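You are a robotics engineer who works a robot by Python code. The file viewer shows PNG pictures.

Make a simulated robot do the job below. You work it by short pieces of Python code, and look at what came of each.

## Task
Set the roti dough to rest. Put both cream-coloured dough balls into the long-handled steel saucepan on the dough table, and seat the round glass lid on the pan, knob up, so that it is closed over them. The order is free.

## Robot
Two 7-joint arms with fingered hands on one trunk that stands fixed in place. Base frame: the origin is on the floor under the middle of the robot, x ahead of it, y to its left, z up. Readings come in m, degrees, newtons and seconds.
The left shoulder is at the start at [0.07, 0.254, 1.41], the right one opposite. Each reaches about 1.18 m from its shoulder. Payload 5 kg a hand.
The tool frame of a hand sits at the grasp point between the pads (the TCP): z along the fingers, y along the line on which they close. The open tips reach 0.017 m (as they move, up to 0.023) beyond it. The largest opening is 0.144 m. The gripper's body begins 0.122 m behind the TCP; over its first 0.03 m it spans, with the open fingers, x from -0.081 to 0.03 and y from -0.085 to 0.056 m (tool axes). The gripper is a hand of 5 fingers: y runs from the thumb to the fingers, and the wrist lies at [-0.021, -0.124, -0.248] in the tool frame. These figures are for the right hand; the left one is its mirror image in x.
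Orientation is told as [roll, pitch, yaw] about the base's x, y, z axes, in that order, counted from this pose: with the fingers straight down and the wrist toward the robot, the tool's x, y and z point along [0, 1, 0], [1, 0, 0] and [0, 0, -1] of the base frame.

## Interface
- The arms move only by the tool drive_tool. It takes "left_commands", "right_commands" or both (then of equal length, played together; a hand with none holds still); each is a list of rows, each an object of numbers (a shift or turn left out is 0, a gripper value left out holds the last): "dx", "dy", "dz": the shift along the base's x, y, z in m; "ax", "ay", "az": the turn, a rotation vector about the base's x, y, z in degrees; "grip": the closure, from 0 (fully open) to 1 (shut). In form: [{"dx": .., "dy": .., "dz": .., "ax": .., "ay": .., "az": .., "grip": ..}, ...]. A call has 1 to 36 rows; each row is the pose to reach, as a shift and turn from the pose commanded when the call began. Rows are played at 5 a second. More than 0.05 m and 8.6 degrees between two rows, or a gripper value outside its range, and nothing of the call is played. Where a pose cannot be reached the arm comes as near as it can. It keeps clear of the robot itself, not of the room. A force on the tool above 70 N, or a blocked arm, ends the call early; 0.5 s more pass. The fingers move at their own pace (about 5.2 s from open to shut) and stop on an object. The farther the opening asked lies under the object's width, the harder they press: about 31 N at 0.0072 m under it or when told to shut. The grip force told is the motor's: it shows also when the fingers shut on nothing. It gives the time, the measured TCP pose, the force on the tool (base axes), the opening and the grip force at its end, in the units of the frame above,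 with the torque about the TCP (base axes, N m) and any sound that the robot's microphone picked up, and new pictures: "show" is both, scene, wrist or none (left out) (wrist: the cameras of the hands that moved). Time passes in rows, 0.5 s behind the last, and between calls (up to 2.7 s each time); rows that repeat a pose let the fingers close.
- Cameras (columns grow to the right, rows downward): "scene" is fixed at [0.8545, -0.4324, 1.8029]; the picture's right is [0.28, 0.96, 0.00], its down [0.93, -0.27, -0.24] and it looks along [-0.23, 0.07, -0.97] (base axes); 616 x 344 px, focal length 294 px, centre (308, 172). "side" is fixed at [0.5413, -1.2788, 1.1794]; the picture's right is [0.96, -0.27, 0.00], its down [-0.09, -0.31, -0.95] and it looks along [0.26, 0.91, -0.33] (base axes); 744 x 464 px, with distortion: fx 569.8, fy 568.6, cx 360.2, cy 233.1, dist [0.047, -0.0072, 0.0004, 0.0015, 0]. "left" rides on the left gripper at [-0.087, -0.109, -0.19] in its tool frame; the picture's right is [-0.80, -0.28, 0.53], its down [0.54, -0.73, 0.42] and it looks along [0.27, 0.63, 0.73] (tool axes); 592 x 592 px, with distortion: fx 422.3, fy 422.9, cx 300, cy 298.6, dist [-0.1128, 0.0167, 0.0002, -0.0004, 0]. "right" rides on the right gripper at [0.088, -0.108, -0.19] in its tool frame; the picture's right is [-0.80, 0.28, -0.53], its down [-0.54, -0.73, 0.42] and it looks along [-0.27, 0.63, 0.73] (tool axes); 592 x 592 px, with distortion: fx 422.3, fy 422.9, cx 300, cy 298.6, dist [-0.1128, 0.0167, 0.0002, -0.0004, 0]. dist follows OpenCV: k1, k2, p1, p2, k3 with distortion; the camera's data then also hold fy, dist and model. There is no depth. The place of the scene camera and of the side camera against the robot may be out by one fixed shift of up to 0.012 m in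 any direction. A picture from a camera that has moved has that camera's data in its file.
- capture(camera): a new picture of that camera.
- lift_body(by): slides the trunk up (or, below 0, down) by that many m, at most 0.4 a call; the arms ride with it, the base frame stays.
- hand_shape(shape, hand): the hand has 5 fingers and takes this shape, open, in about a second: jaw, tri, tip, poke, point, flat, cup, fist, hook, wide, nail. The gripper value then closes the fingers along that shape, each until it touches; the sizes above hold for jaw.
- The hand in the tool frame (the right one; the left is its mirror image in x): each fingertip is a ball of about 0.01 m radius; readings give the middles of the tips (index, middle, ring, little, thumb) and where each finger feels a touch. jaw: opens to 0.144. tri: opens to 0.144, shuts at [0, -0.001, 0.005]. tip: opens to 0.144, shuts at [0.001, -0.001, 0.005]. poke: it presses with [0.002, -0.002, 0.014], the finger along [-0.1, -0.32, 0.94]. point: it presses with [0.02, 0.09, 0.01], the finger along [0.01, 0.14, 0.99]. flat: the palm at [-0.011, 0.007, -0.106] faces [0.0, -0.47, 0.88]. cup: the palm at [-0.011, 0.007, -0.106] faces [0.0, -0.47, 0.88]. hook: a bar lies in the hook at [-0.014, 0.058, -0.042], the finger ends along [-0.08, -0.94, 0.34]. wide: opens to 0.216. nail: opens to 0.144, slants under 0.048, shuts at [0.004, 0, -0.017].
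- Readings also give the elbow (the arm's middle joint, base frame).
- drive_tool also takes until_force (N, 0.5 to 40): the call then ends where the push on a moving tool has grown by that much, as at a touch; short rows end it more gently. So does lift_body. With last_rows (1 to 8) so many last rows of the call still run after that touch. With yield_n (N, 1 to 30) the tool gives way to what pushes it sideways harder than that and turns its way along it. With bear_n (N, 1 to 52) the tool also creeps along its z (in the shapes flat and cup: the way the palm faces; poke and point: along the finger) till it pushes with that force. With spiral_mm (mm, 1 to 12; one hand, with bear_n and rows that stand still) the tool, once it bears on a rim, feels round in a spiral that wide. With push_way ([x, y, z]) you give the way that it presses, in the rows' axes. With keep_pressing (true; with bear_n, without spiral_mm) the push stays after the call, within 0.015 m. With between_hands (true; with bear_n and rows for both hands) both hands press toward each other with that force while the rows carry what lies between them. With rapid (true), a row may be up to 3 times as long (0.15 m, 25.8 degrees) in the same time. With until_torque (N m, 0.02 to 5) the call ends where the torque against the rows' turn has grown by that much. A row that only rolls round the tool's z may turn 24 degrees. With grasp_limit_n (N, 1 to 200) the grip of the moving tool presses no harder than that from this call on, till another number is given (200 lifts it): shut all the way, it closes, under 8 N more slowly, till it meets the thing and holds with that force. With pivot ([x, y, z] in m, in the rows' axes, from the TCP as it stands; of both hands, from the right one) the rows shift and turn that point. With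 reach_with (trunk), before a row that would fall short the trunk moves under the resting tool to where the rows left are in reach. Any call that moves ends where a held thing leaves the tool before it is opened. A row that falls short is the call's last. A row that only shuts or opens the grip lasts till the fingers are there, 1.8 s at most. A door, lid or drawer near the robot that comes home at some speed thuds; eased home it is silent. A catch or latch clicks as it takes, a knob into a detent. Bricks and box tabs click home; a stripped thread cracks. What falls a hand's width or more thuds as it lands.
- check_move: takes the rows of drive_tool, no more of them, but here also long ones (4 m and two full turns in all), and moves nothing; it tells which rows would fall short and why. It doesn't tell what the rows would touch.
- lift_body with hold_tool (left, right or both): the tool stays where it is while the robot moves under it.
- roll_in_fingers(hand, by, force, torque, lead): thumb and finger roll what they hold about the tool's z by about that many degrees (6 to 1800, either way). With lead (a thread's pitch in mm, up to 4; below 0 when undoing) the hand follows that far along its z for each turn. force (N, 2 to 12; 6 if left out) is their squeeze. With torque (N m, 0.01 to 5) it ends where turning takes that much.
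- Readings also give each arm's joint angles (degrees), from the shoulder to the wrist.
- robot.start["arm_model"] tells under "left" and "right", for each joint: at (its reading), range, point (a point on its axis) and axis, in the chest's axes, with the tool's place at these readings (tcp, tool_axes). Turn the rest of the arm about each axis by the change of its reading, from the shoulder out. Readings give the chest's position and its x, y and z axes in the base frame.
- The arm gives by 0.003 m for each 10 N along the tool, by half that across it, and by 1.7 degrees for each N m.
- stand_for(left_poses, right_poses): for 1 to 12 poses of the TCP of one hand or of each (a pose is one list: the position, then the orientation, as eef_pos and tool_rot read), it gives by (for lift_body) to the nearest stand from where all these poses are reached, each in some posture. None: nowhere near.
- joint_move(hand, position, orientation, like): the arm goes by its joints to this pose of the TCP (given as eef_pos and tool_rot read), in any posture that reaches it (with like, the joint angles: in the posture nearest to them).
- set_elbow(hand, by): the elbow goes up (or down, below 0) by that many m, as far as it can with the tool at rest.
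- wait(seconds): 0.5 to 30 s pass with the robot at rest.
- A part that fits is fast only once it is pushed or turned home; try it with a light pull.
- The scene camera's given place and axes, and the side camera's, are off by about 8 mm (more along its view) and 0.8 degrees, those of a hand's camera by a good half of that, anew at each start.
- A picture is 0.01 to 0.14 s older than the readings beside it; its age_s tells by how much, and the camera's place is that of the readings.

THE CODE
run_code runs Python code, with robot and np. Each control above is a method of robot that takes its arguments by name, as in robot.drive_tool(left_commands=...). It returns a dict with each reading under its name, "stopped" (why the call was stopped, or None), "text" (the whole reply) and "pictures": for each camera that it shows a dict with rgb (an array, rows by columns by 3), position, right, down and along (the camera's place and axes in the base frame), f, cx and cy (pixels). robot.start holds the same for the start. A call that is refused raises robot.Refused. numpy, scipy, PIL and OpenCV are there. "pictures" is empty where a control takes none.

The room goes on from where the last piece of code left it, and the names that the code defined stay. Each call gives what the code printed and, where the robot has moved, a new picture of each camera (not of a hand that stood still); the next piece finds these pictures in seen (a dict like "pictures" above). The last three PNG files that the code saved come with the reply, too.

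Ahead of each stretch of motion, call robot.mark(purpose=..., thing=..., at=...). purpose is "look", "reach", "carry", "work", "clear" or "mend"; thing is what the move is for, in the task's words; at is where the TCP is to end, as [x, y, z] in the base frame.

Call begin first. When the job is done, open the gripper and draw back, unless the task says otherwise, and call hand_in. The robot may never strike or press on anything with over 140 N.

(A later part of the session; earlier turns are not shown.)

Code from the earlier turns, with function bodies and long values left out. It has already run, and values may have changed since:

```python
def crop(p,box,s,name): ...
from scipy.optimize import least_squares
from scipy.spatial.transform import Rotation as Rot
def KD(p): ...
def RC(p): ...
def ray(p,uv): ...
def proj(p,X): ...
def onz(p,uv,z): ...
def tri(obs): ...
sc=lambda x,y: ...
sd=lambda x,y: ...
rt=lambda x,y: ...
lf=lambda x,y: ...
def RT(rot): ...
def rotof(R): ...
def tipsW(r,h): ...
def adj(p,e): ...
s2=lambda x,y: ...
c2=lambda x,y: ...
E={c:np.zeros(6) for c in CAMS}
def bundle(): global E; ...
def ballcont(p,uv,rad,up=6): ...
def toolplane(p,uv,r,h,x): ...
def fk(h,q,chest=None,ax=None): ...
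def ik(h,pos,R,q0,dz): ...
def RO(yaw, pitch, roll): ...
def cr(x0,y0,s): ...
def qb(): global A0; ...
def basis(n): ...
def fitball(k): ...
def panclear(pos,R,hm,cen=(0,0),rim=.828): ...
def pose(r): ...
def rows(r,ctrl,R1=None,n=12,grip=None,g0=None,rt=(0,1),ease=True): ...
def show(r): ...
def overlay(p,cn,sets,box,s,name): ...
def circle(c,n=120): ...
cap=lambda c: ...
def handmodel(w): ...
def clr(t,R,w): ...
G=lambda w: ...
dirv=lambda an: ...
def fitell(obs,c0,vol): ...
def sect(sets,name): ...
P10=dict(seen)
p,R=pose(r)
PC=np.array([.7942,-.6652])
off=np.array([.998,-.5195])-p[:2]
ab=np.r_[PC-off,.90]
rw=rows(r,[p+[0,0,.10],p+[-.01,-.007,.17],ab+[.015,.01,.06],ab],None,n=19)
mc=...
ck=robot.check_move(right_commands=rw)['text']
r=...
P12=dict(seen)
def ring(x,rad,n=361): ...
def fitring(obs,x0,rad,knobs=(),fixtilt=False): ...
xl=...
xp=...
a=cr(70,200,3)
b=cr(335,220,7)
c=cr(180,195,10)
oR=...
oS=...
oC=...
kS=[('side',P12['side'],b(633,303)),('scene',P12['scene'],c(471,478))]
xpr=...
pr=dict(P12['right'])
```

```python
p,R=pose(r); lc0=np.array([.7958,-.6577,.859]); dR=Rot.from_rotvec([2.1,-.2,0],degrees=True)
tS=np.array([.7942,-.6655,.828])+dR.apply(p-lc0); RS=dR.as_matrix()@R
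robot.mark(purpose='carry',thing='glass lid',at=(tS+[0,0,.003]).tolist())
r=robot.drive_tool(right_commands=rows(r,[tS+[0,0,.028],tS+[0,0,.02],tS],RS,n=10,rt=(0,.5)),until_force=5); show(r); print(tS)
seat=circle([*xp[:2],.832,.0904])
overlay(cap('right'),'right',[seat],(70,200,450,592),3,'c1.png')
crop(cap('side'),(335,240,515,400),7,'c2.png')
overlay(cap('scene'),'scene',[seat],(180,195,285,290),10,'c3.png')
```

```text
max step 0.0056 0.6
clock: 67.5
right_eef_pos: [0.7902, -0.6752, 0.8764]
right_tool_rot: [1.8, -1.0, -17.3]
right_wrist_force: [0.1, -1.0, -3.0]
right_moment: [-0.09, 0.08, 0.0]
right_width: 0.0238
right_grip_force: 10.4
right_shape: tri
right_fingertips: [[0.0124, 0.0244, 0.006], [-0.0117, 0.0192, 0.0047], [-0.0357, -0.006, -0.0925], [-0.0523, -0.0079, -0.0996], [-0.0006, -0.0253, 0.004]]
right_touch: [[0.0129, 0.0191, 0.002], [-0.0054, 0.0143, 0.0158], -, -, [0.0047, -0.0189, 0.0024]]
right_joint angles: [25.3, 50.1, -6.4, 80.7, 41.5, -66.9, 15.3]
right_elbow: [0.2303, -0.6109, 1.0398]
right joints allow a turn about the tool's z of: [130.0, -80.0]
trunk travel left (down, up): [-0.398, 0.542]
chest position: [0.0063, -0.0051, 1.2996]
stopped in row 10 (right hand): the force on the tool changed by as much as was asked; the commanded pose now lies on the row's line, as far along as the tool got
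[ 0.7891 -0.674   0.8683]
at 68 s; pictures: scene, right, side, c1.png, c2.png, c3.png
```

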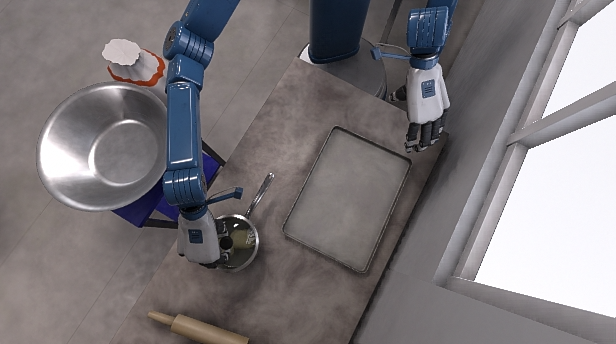

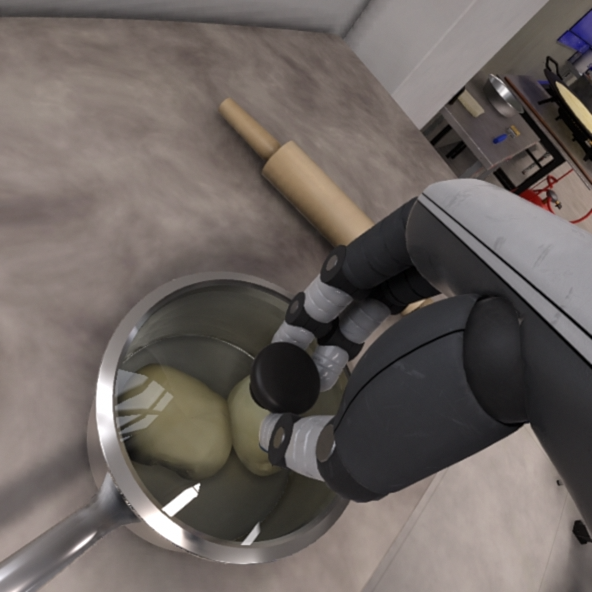

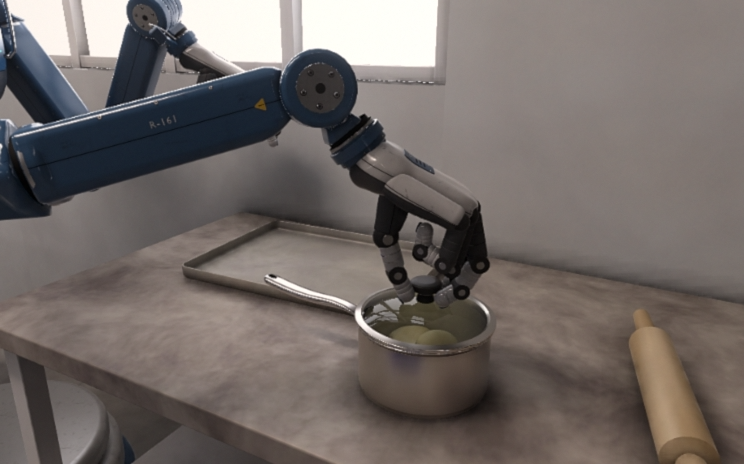

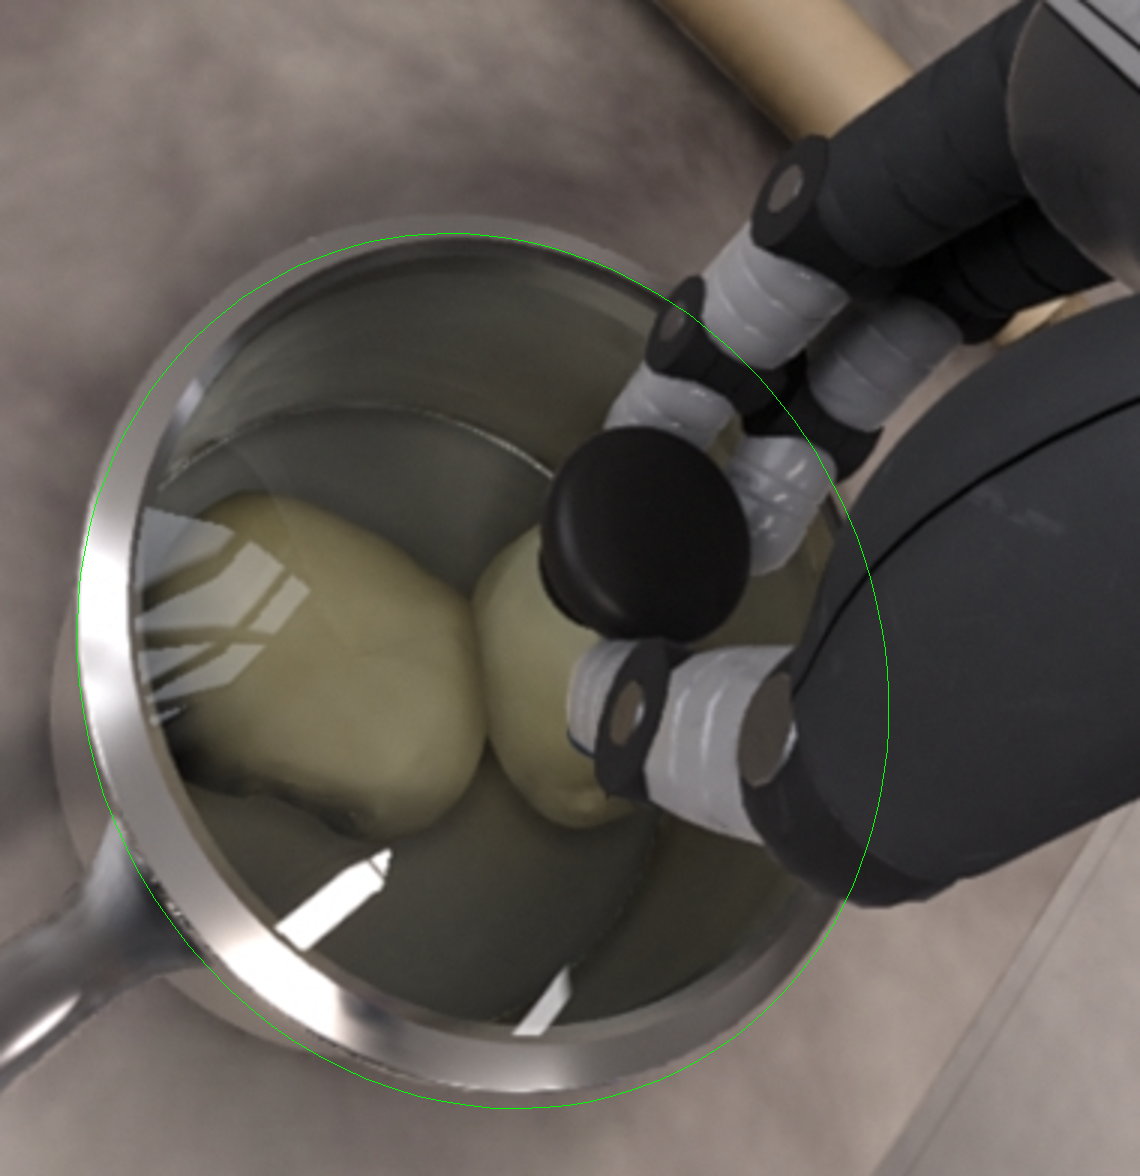

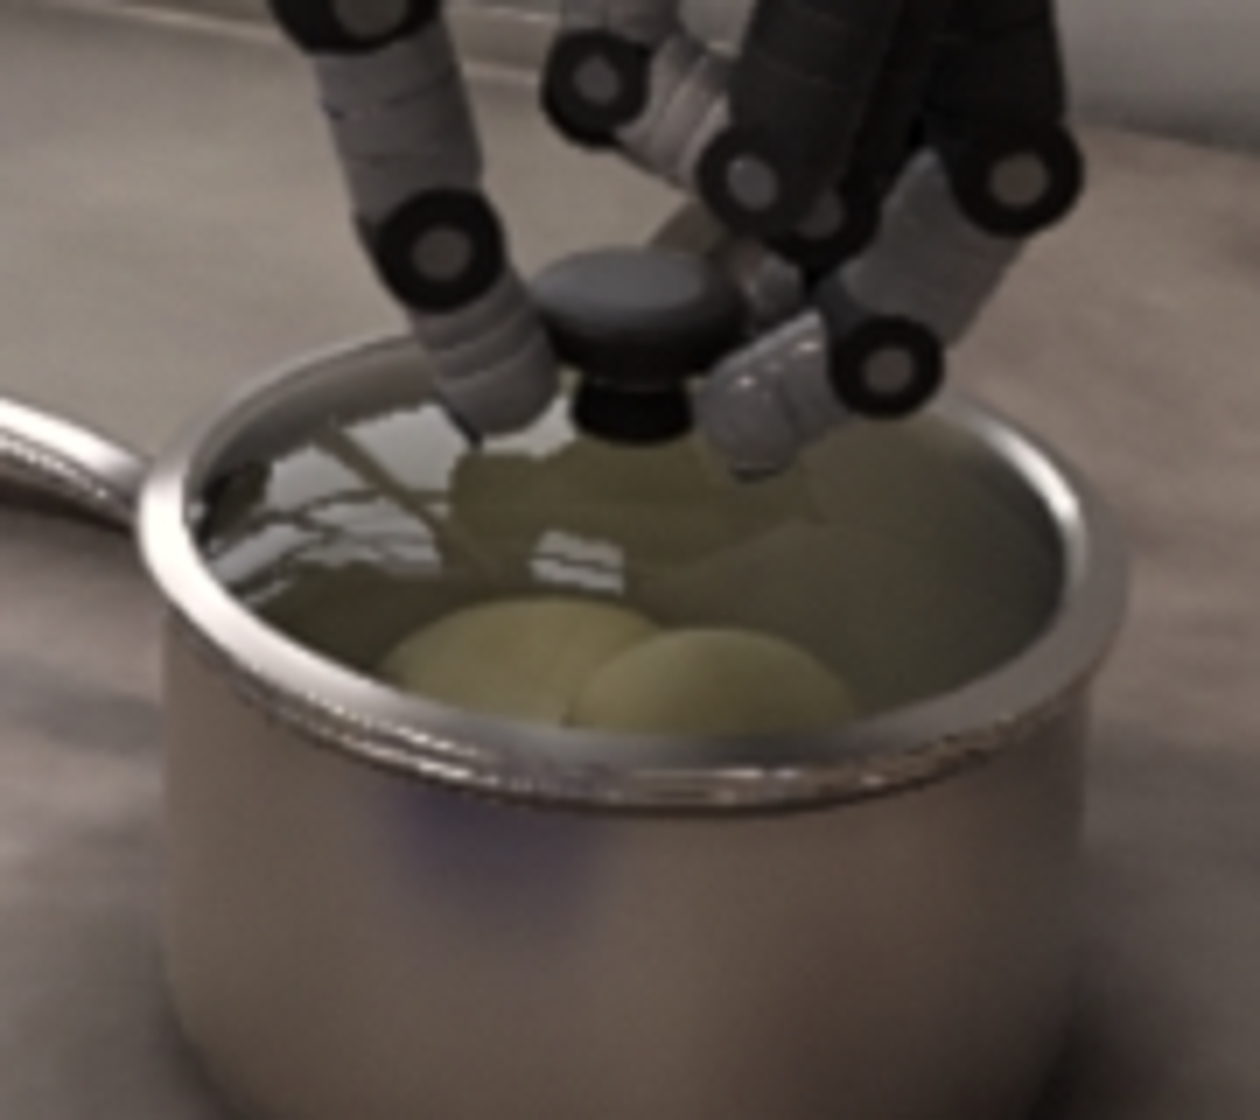

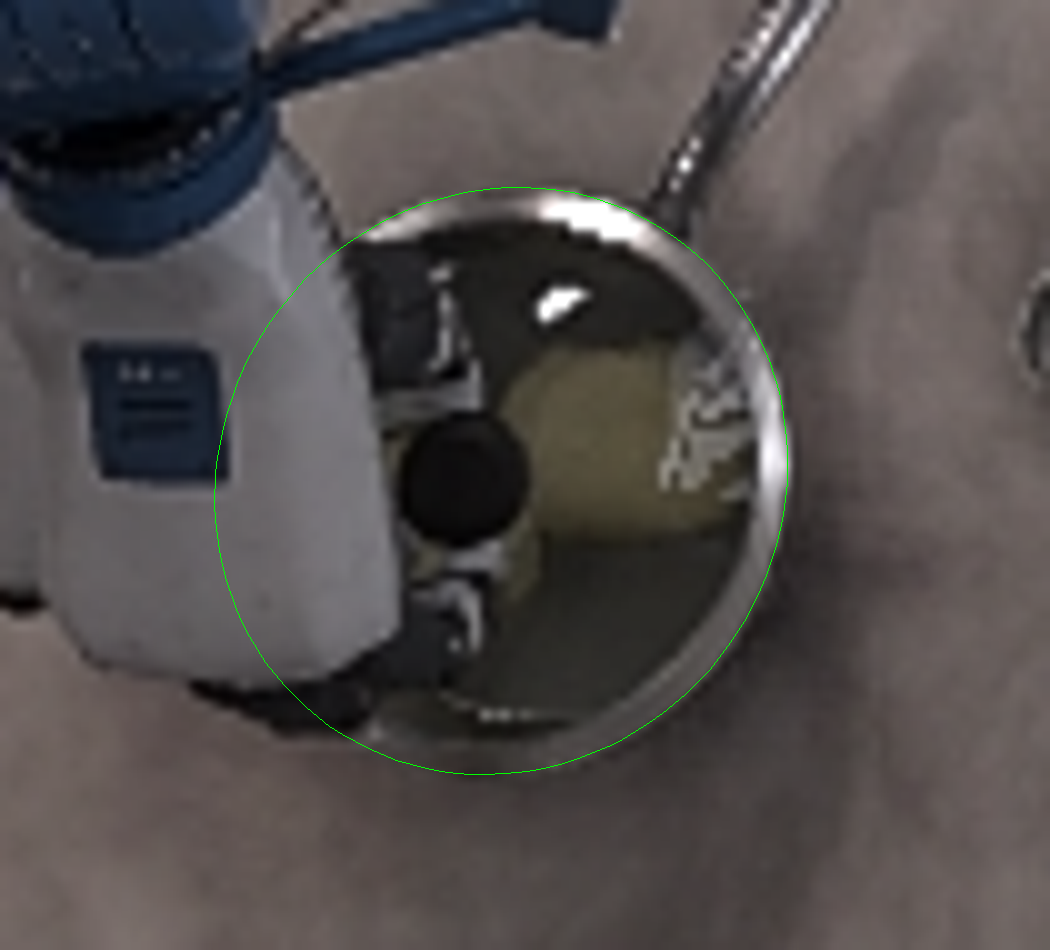

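```python
r=robot.drive_tool(right_commands=[{'dz':-.0012},{'dz':-.0024},{'dz':-.003}]); show(r)
crop(cap('side'),(335,240,515,400),7,'c2.png')
```

```text
clock: 68.6
right_eef_pos: [0.7898, -0.6749, 0.8763]
right_tool_rot: [1.8, -1.2, -17.3]
right_wrist_force: [-1.6, -1.9, 3.9]
right_moment: [-0.05, 0.16, 0.01]
right_width: 0.0228
right_grip_force: 8.8
right_shape: tri
right_fingertips: [[0.0134, 0.0248, 0.0075], [-0.0117, 0.0192, 0.0047], [-0.0357, -0.006, -0.0925], [-0.0523, -0.0079, -0.0996], [-0.0001, -0.0241, 0.0047]]
right_touch: [[0.0125, 0.0195, 0.0026], [-0.0061, 0.0153, 0.0157], -, -, [0.0039, -0.0211, 0.0051]]
right_joint angles: [25.2, 50.1, -6.3, 80.6, 41.5, -66.6, 15.3]
right_elbow: [0.2303, -0.6109, 1.0398]
right joints allow a turn about the tool's z of: [130.0, -80.0]
trunk travel left (down, up): [-0.398, 0.542]
chest position: [0.0058, -0.004, 1.2996]
at 69 s; pictures: scene, side, c2.png
```

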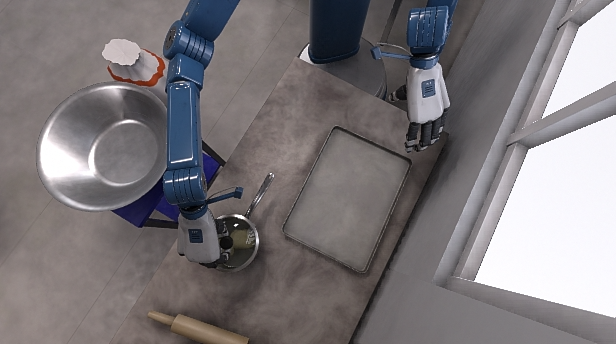

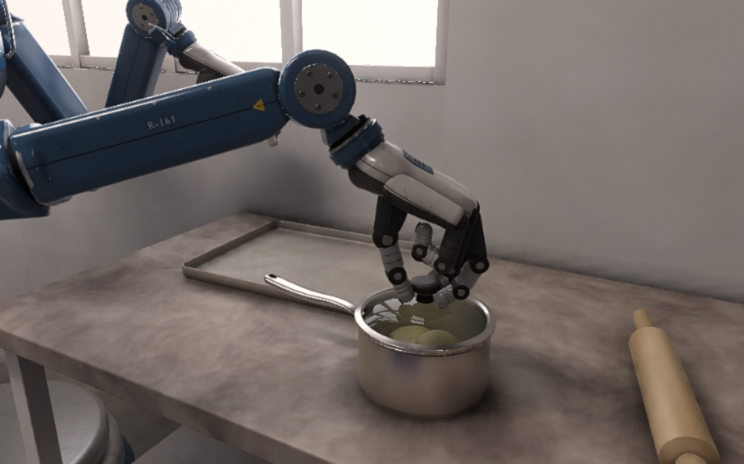

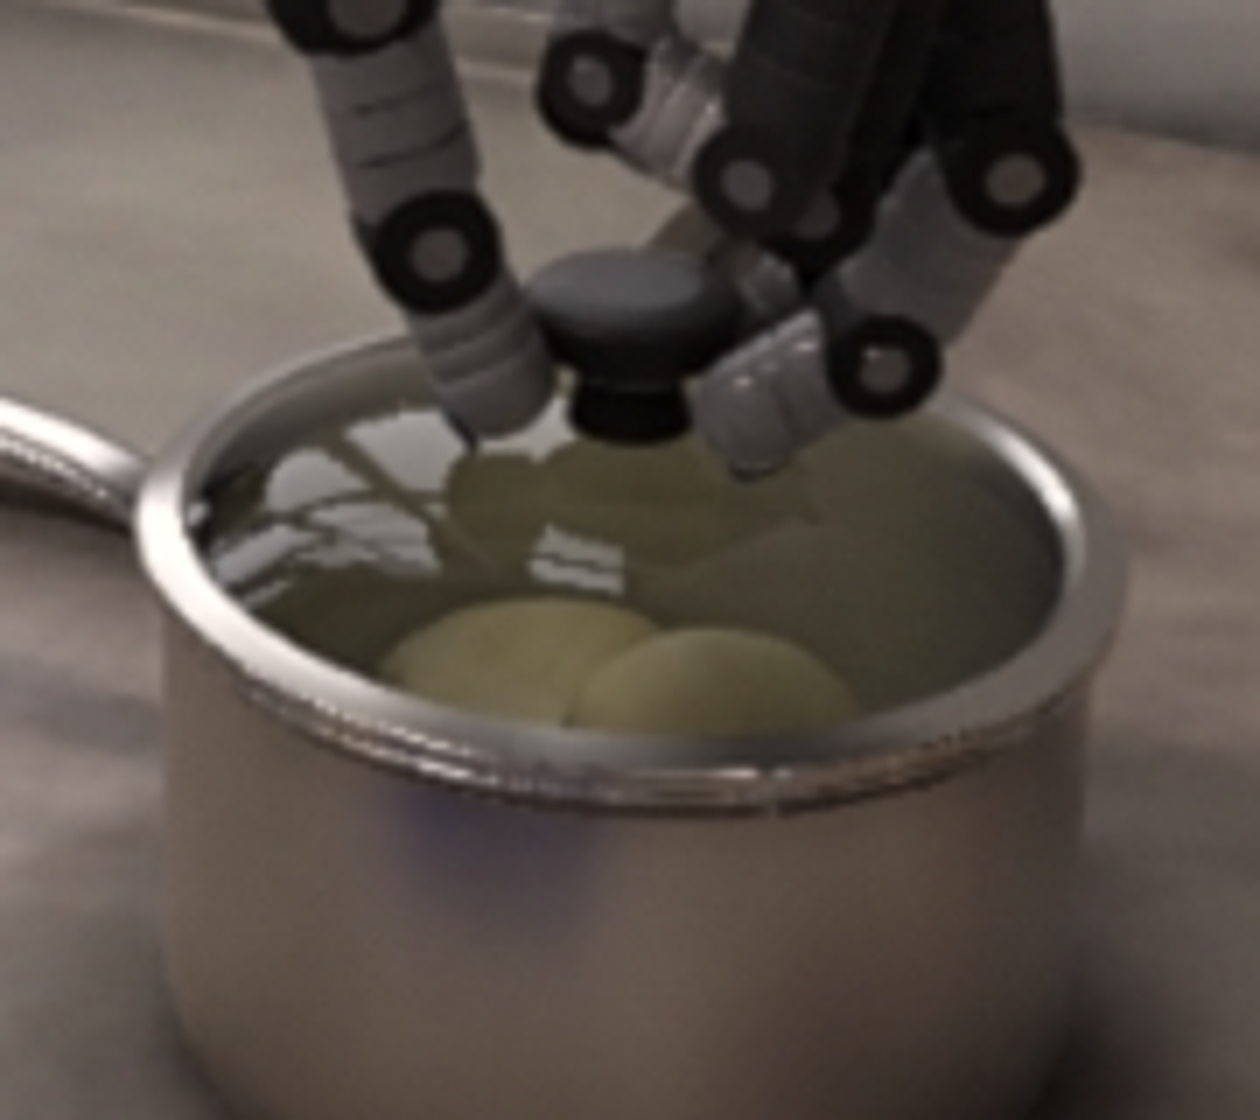

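```python
robot.mark(purpose='clear',thing='glass lid',at=[.66,-.69,1.03])
r=robot.drive_tool(right_commands=[{'grip':G(.06)}]); show(r)
crop(cap('side'),(335,240,515,400),7,'c2.png')
overlay(cap('scene'),'scene',[seat],(180,195,285,290),10,'c3.png')
crop(cap('right'),(70,200,450,592),3,'c1.png')
```

```text
clock: 71.3
right_eef_pos: [0.79, -0.6747, 0.8766]
right_tool_rot: [1.9, -1.1, -17.3]
right_wrist_force: [-0.2, -0.2, 0.4]
right_mean force: [-0.02, -0.65, -0.78]
right_moment: [0.0, -0.01, 0.0]
right_width: 0.0603
right_grip_force: 0.0
right_shape: tri
right_fingertips: [[0.012, 0.0401, 0.0053], [-0.0124, 0.0397, 0.0052], [-0.0349, -0.0103, -0.0787], [-0.0511, -0.012, -0.0883], [-0.0002, -0.0407, 0.0042]]
right_joint angles: [25.2, 50.1, -6.3, 80.7, 41.6, -66.7, 15.3]
right_elbow: [0.2303, -0.6109, 1.0398]
right joints allow a turn about the tool's z of: [130.0, -80.0]
trunk travel left (down, up): [-0.398, 0.542]
chest position: [0.0066, -0.0046, 1.2993]
at 71 s; pictures: scene, right, side, c2.png, c3.png, c1.png
```

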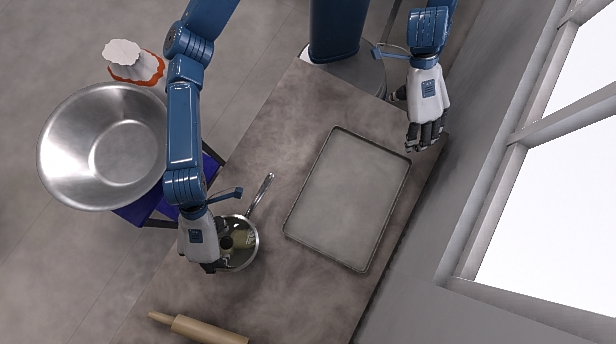

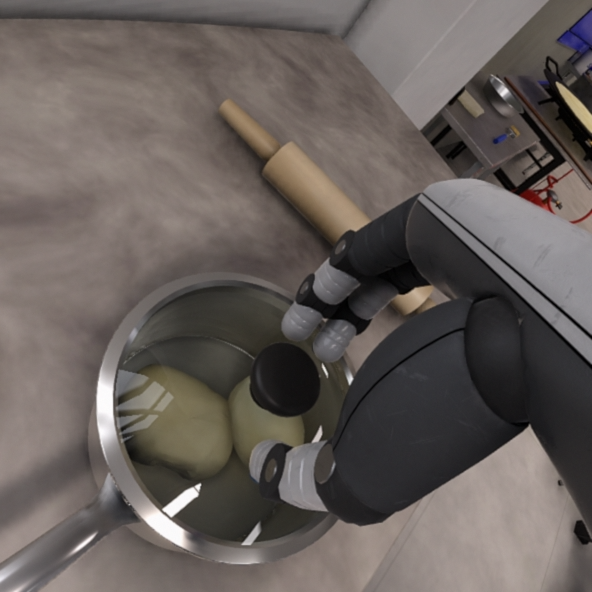

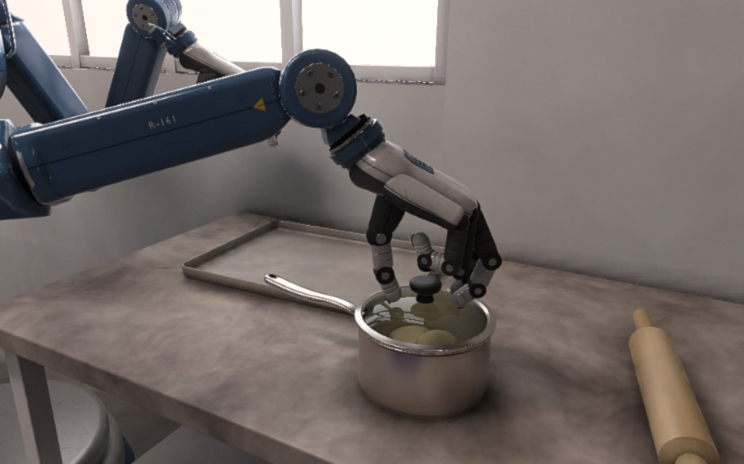

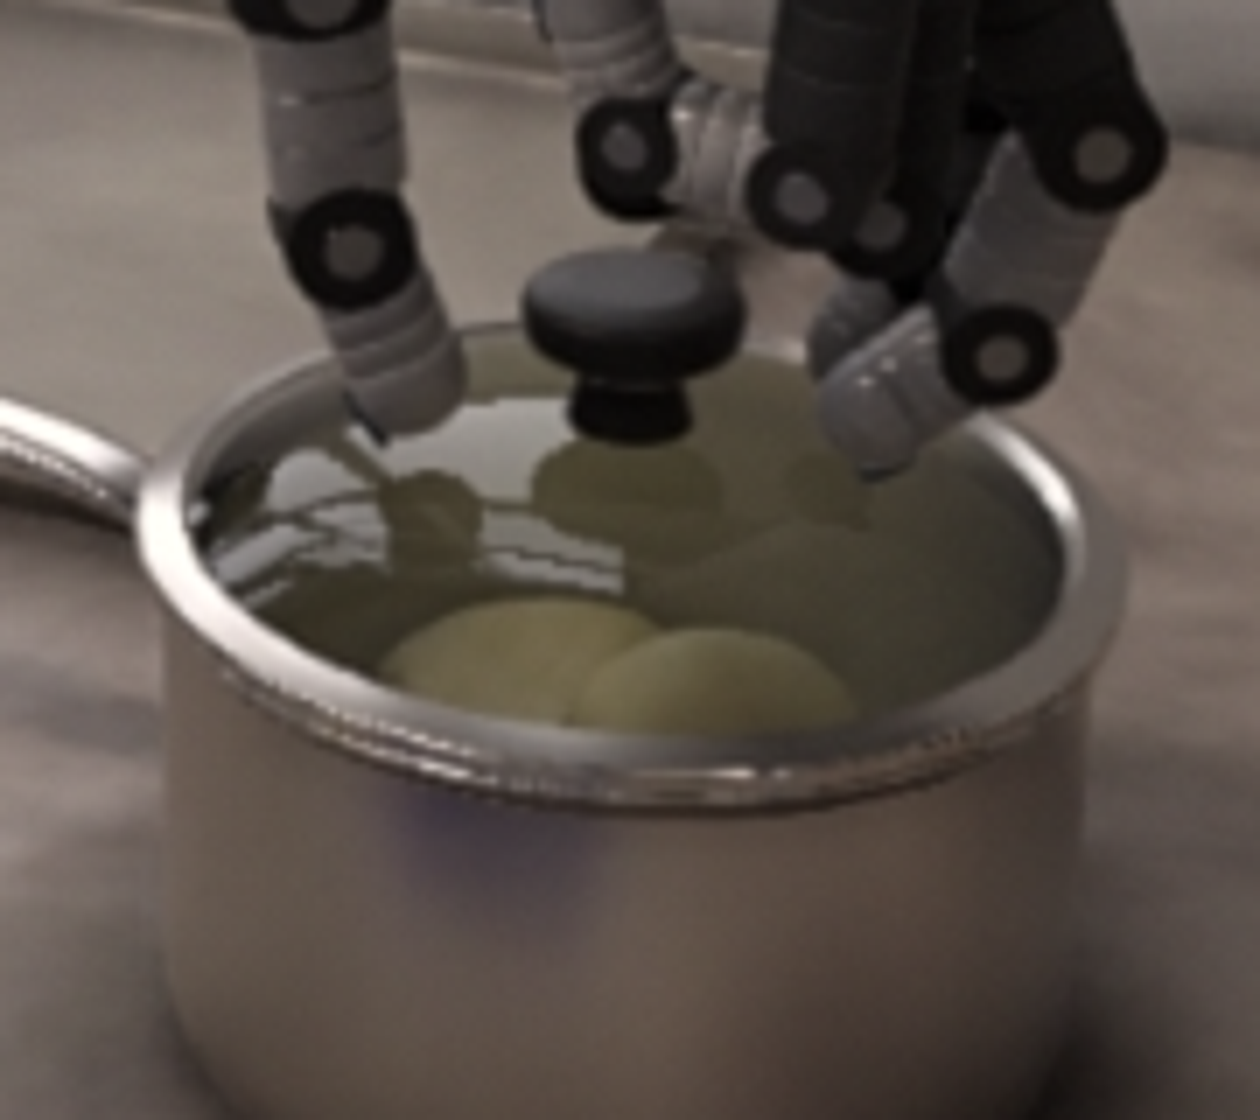

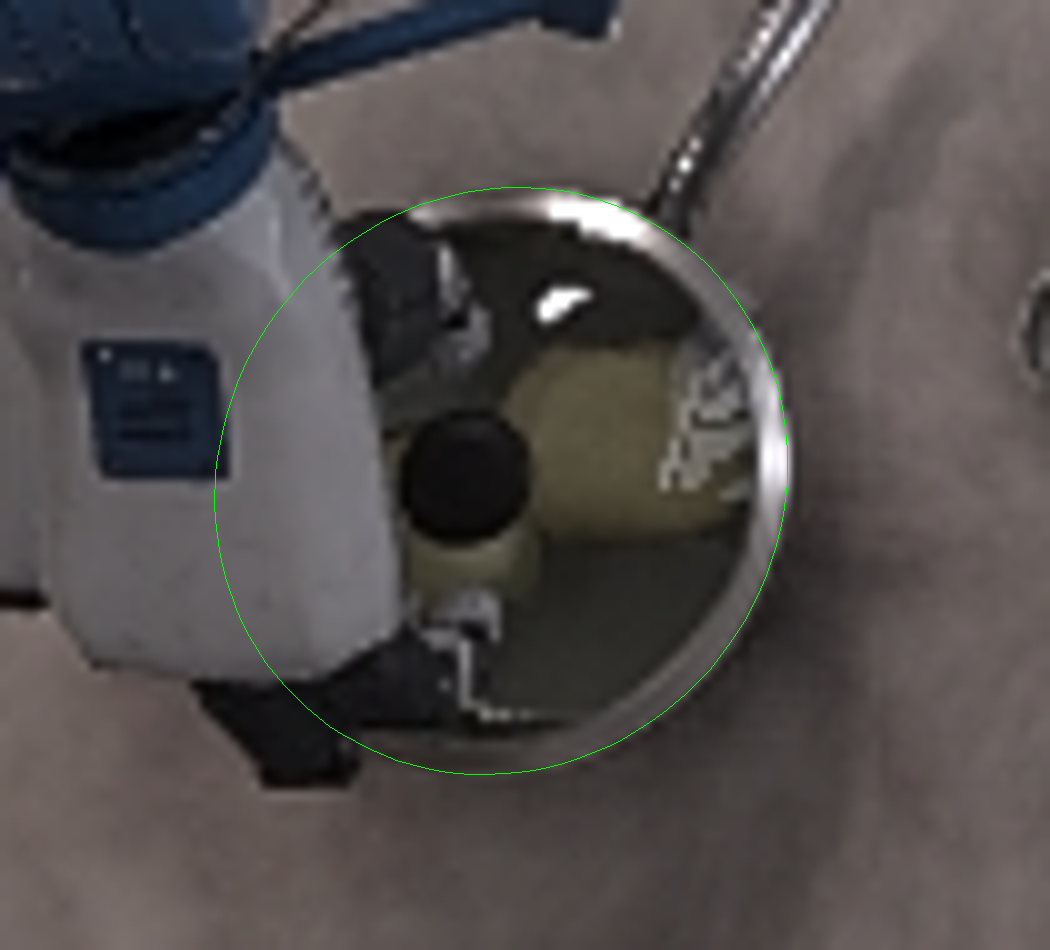

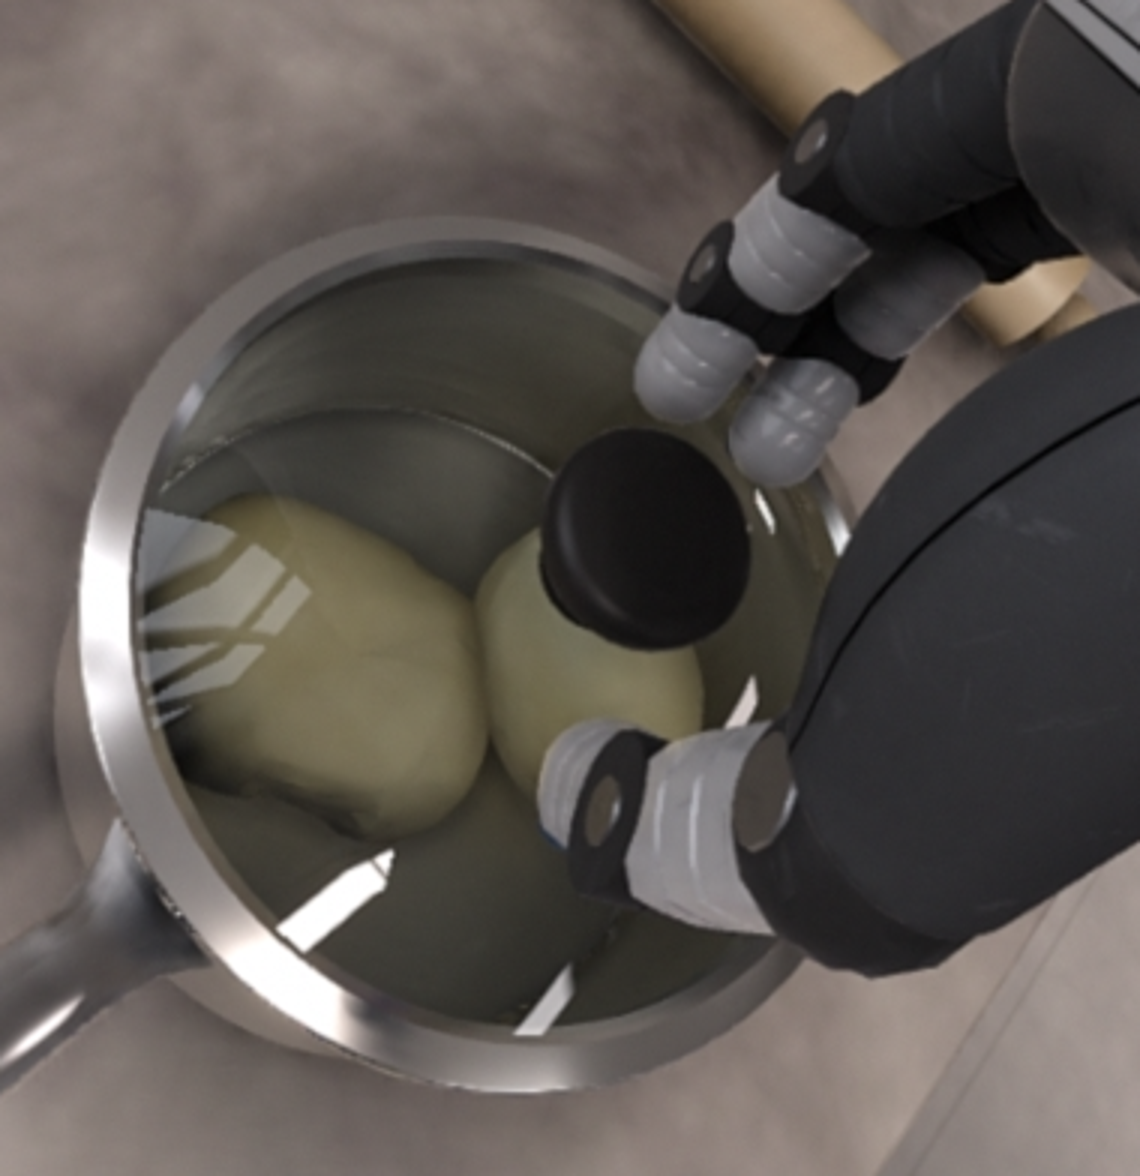

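```python
P13=dict(seen); b=cr(335,240,7);c=cr(180,195,10)
x3=fitring([('side',P13['side'],[b(*u) for u in[(135,520),(170,440),(240,383),(320,350),(490,323),(780,342),(1020,430),(1100,505),(1126,580),(1085,665),(950,745),(800,780),(650,786),(450,753),(280,680),(170,595)]]),('scene',P13['scene'],[c(*u) for u in[(420,204),(530,188),(640,220),(745,320),(788,450),(765,590),(690,700),(580,760),(480,774),(390,757)]])],np.r_[xp[:2],.834,0,0],.0904,[('side',P13['side'],b(634,314)),('scene',P13['scene'],c(465,477))])
print(x3[:3]-xp[:3])
if np.linalg.norm(x3[:2]-xp[:2])<.003 and np.degrees(np.linalg.norm(x3[3:]))<1.5:
    p,R=pose(r); end=np.array([.66,-.69,1.03])
    r=robot.drive_tool(right_commands=rows(r,[p+[0,0,.07],p+[-.02,0,.13],end],None,n=14,grip=0)); show(r)
    crop(cap('side'),(335,250,515,420),7,'c2.png'); crop(cap('scene'),(180,160,300,290),8,'c3.png'); crop(cap('right'),(0,250,340,592),4,'c1.png')
```

```text
[ 0.7942 -0.6636  0.8354] [0.5458 0.6683] [ 0.3 -0.2  0.2  0.2 -0.3 -0.1  0.3 -0.  -0.4 -1.  -0.4  0.3  0.7  0.1 -1.1 -0.7 -0.1 -0.3 -0.7 -0.8 -0.3  0.1  0.5  0.2  0.1  0.2  0.6 -1.5  0.2
 -0.1]
[-0.      0.0019  0.0049]
max step 0.0227 0.0
clock: 74.5
right_eef_pos: [0.6609, -0.69, 1.0258]
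right_tool_rot: [2.0, -1.3, -17.3]
right_wrist_force: [0.5, 0.1, -1.5]
right_moment: [0.0, 0.0, -0.03]
right_width: 0.1421
right_grip_force: 0.1
right_shape: tri
right_fingertips: [[0.0129, 0.0825, 0.0052], [-0.0117, 0.0815, 0.0057], [-0.0349, -0.0103, -0.0787], [-0.0511, -0.012, -0.0883], [-0.0006, -0.0821, 0.003]]
right_joint angles: [6.8, 62.0, 16.1, 102.5, 53.1, -79.8, 20.2]
right_elbow: [0.1307, -0.6723, 1.0921]
right joints allow a turn about the tool's z of: [150.0, -180.0]
trunk travel left (down, up): [-0.398, 0.542]
chest position: [0.0047, -0.0047, 1.3004]
at 74 s; pictures: scene, right, side, c2.png, c3.png, c1.png
```

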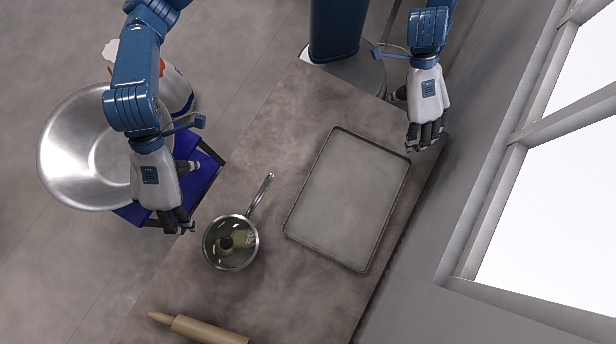

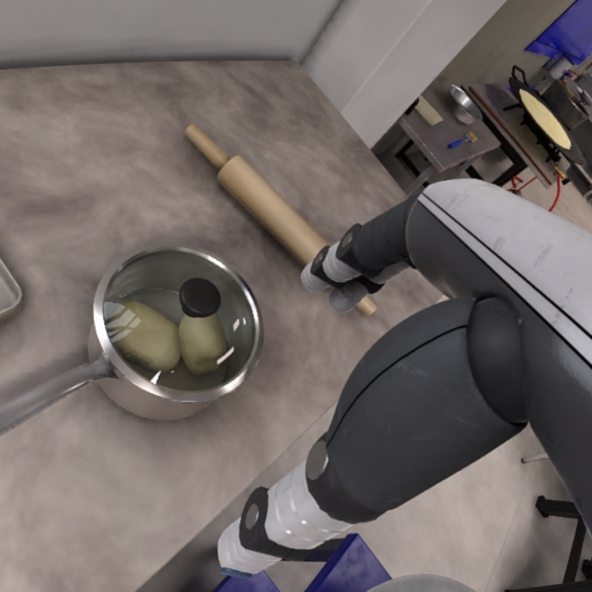

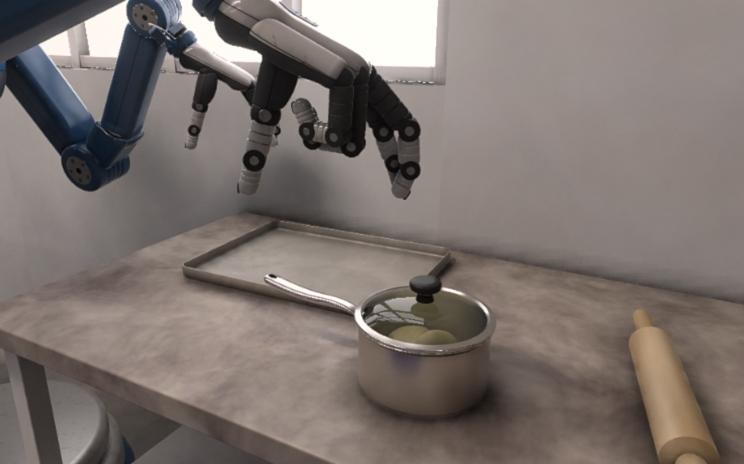

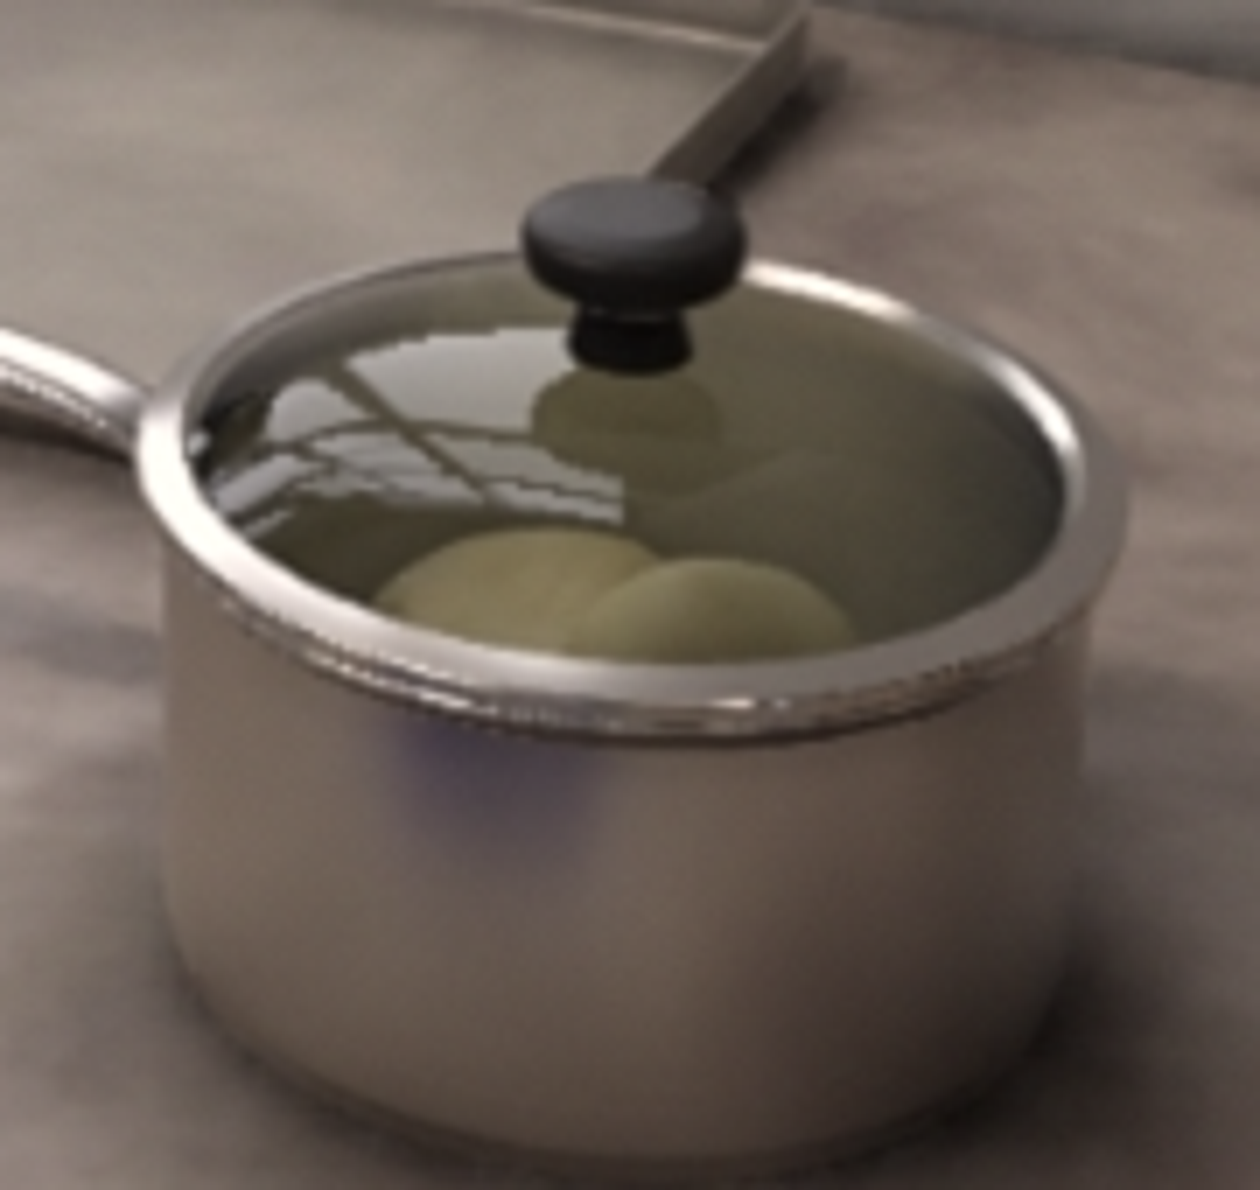

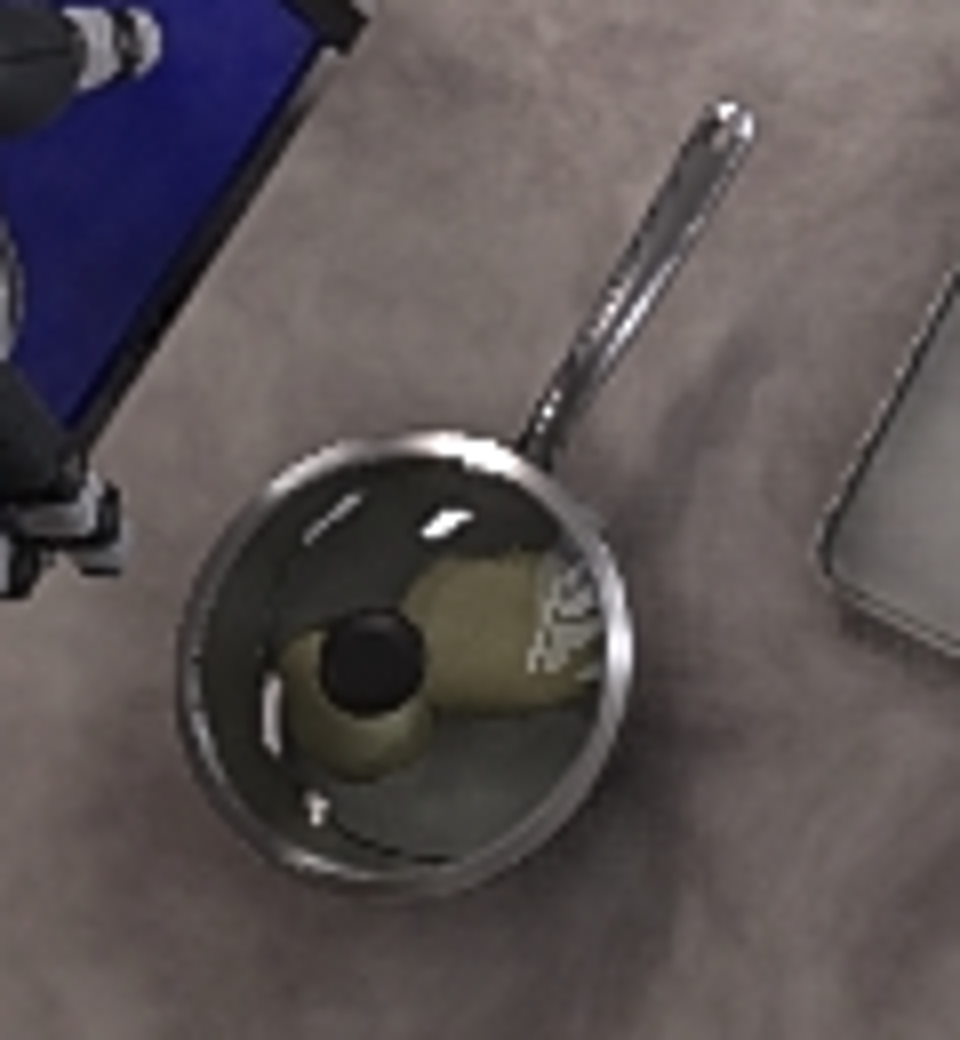

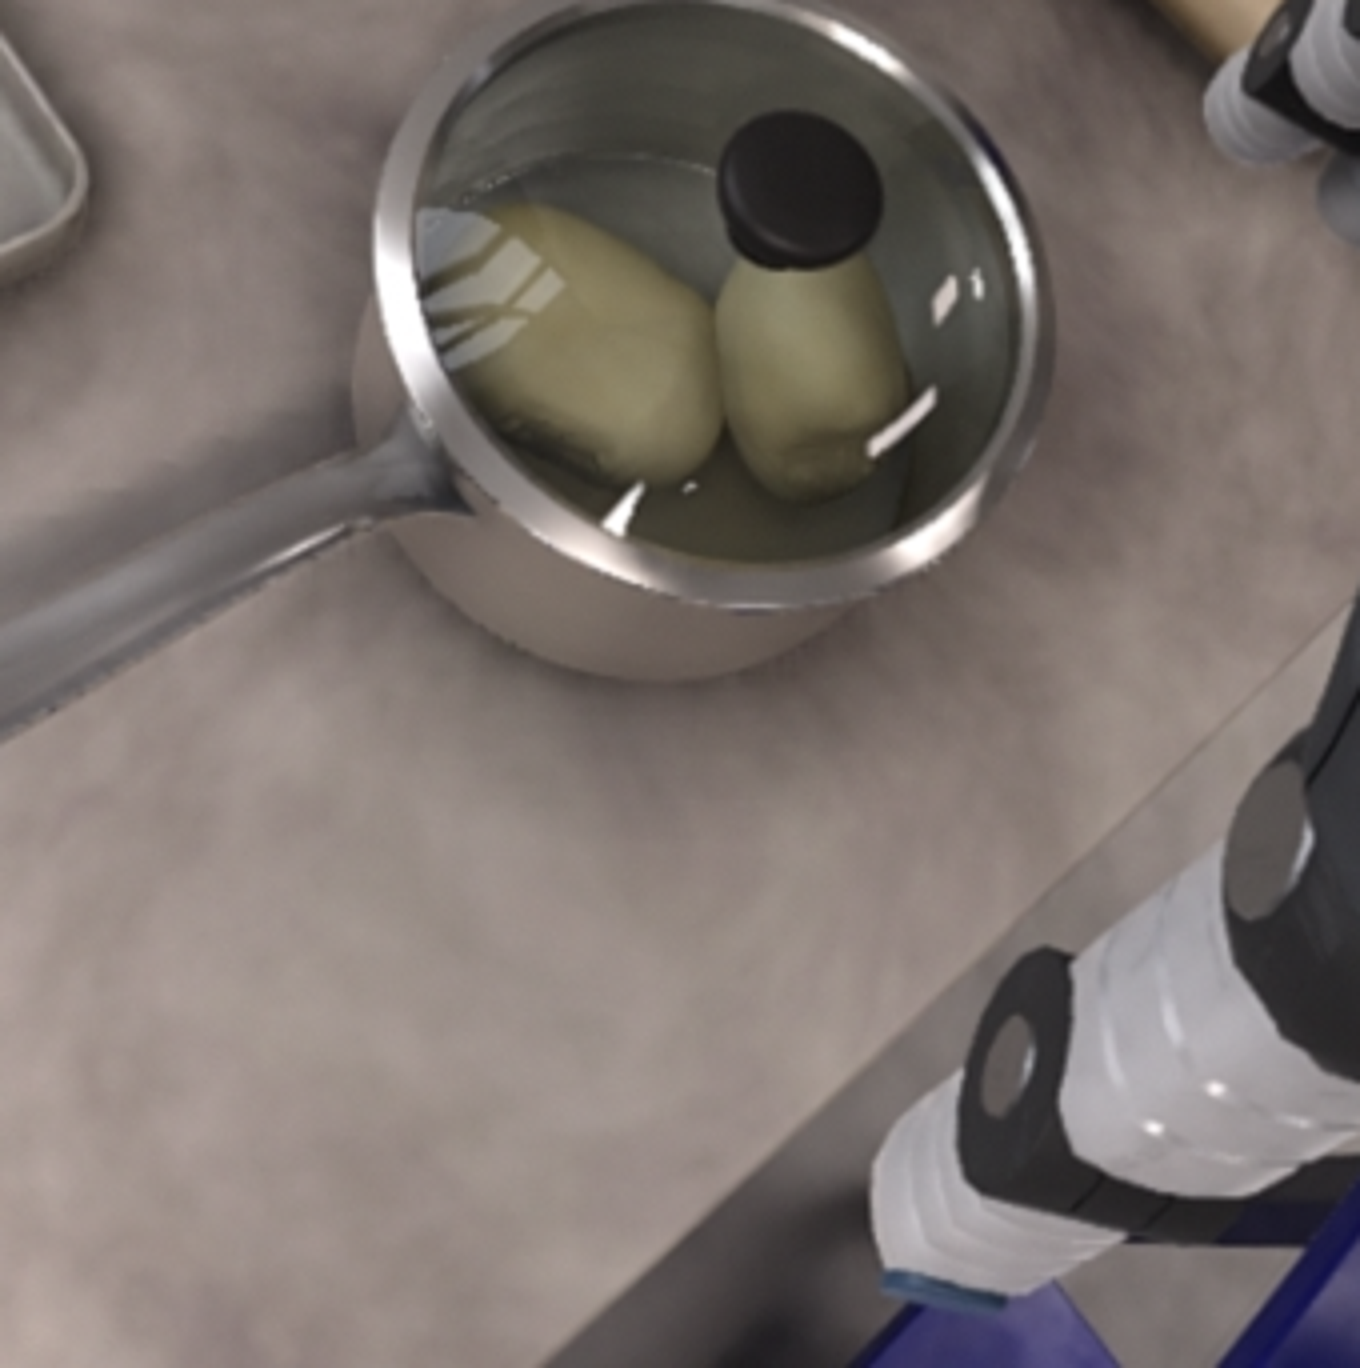

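Request:
hand_in()

```text
Handed in.
```

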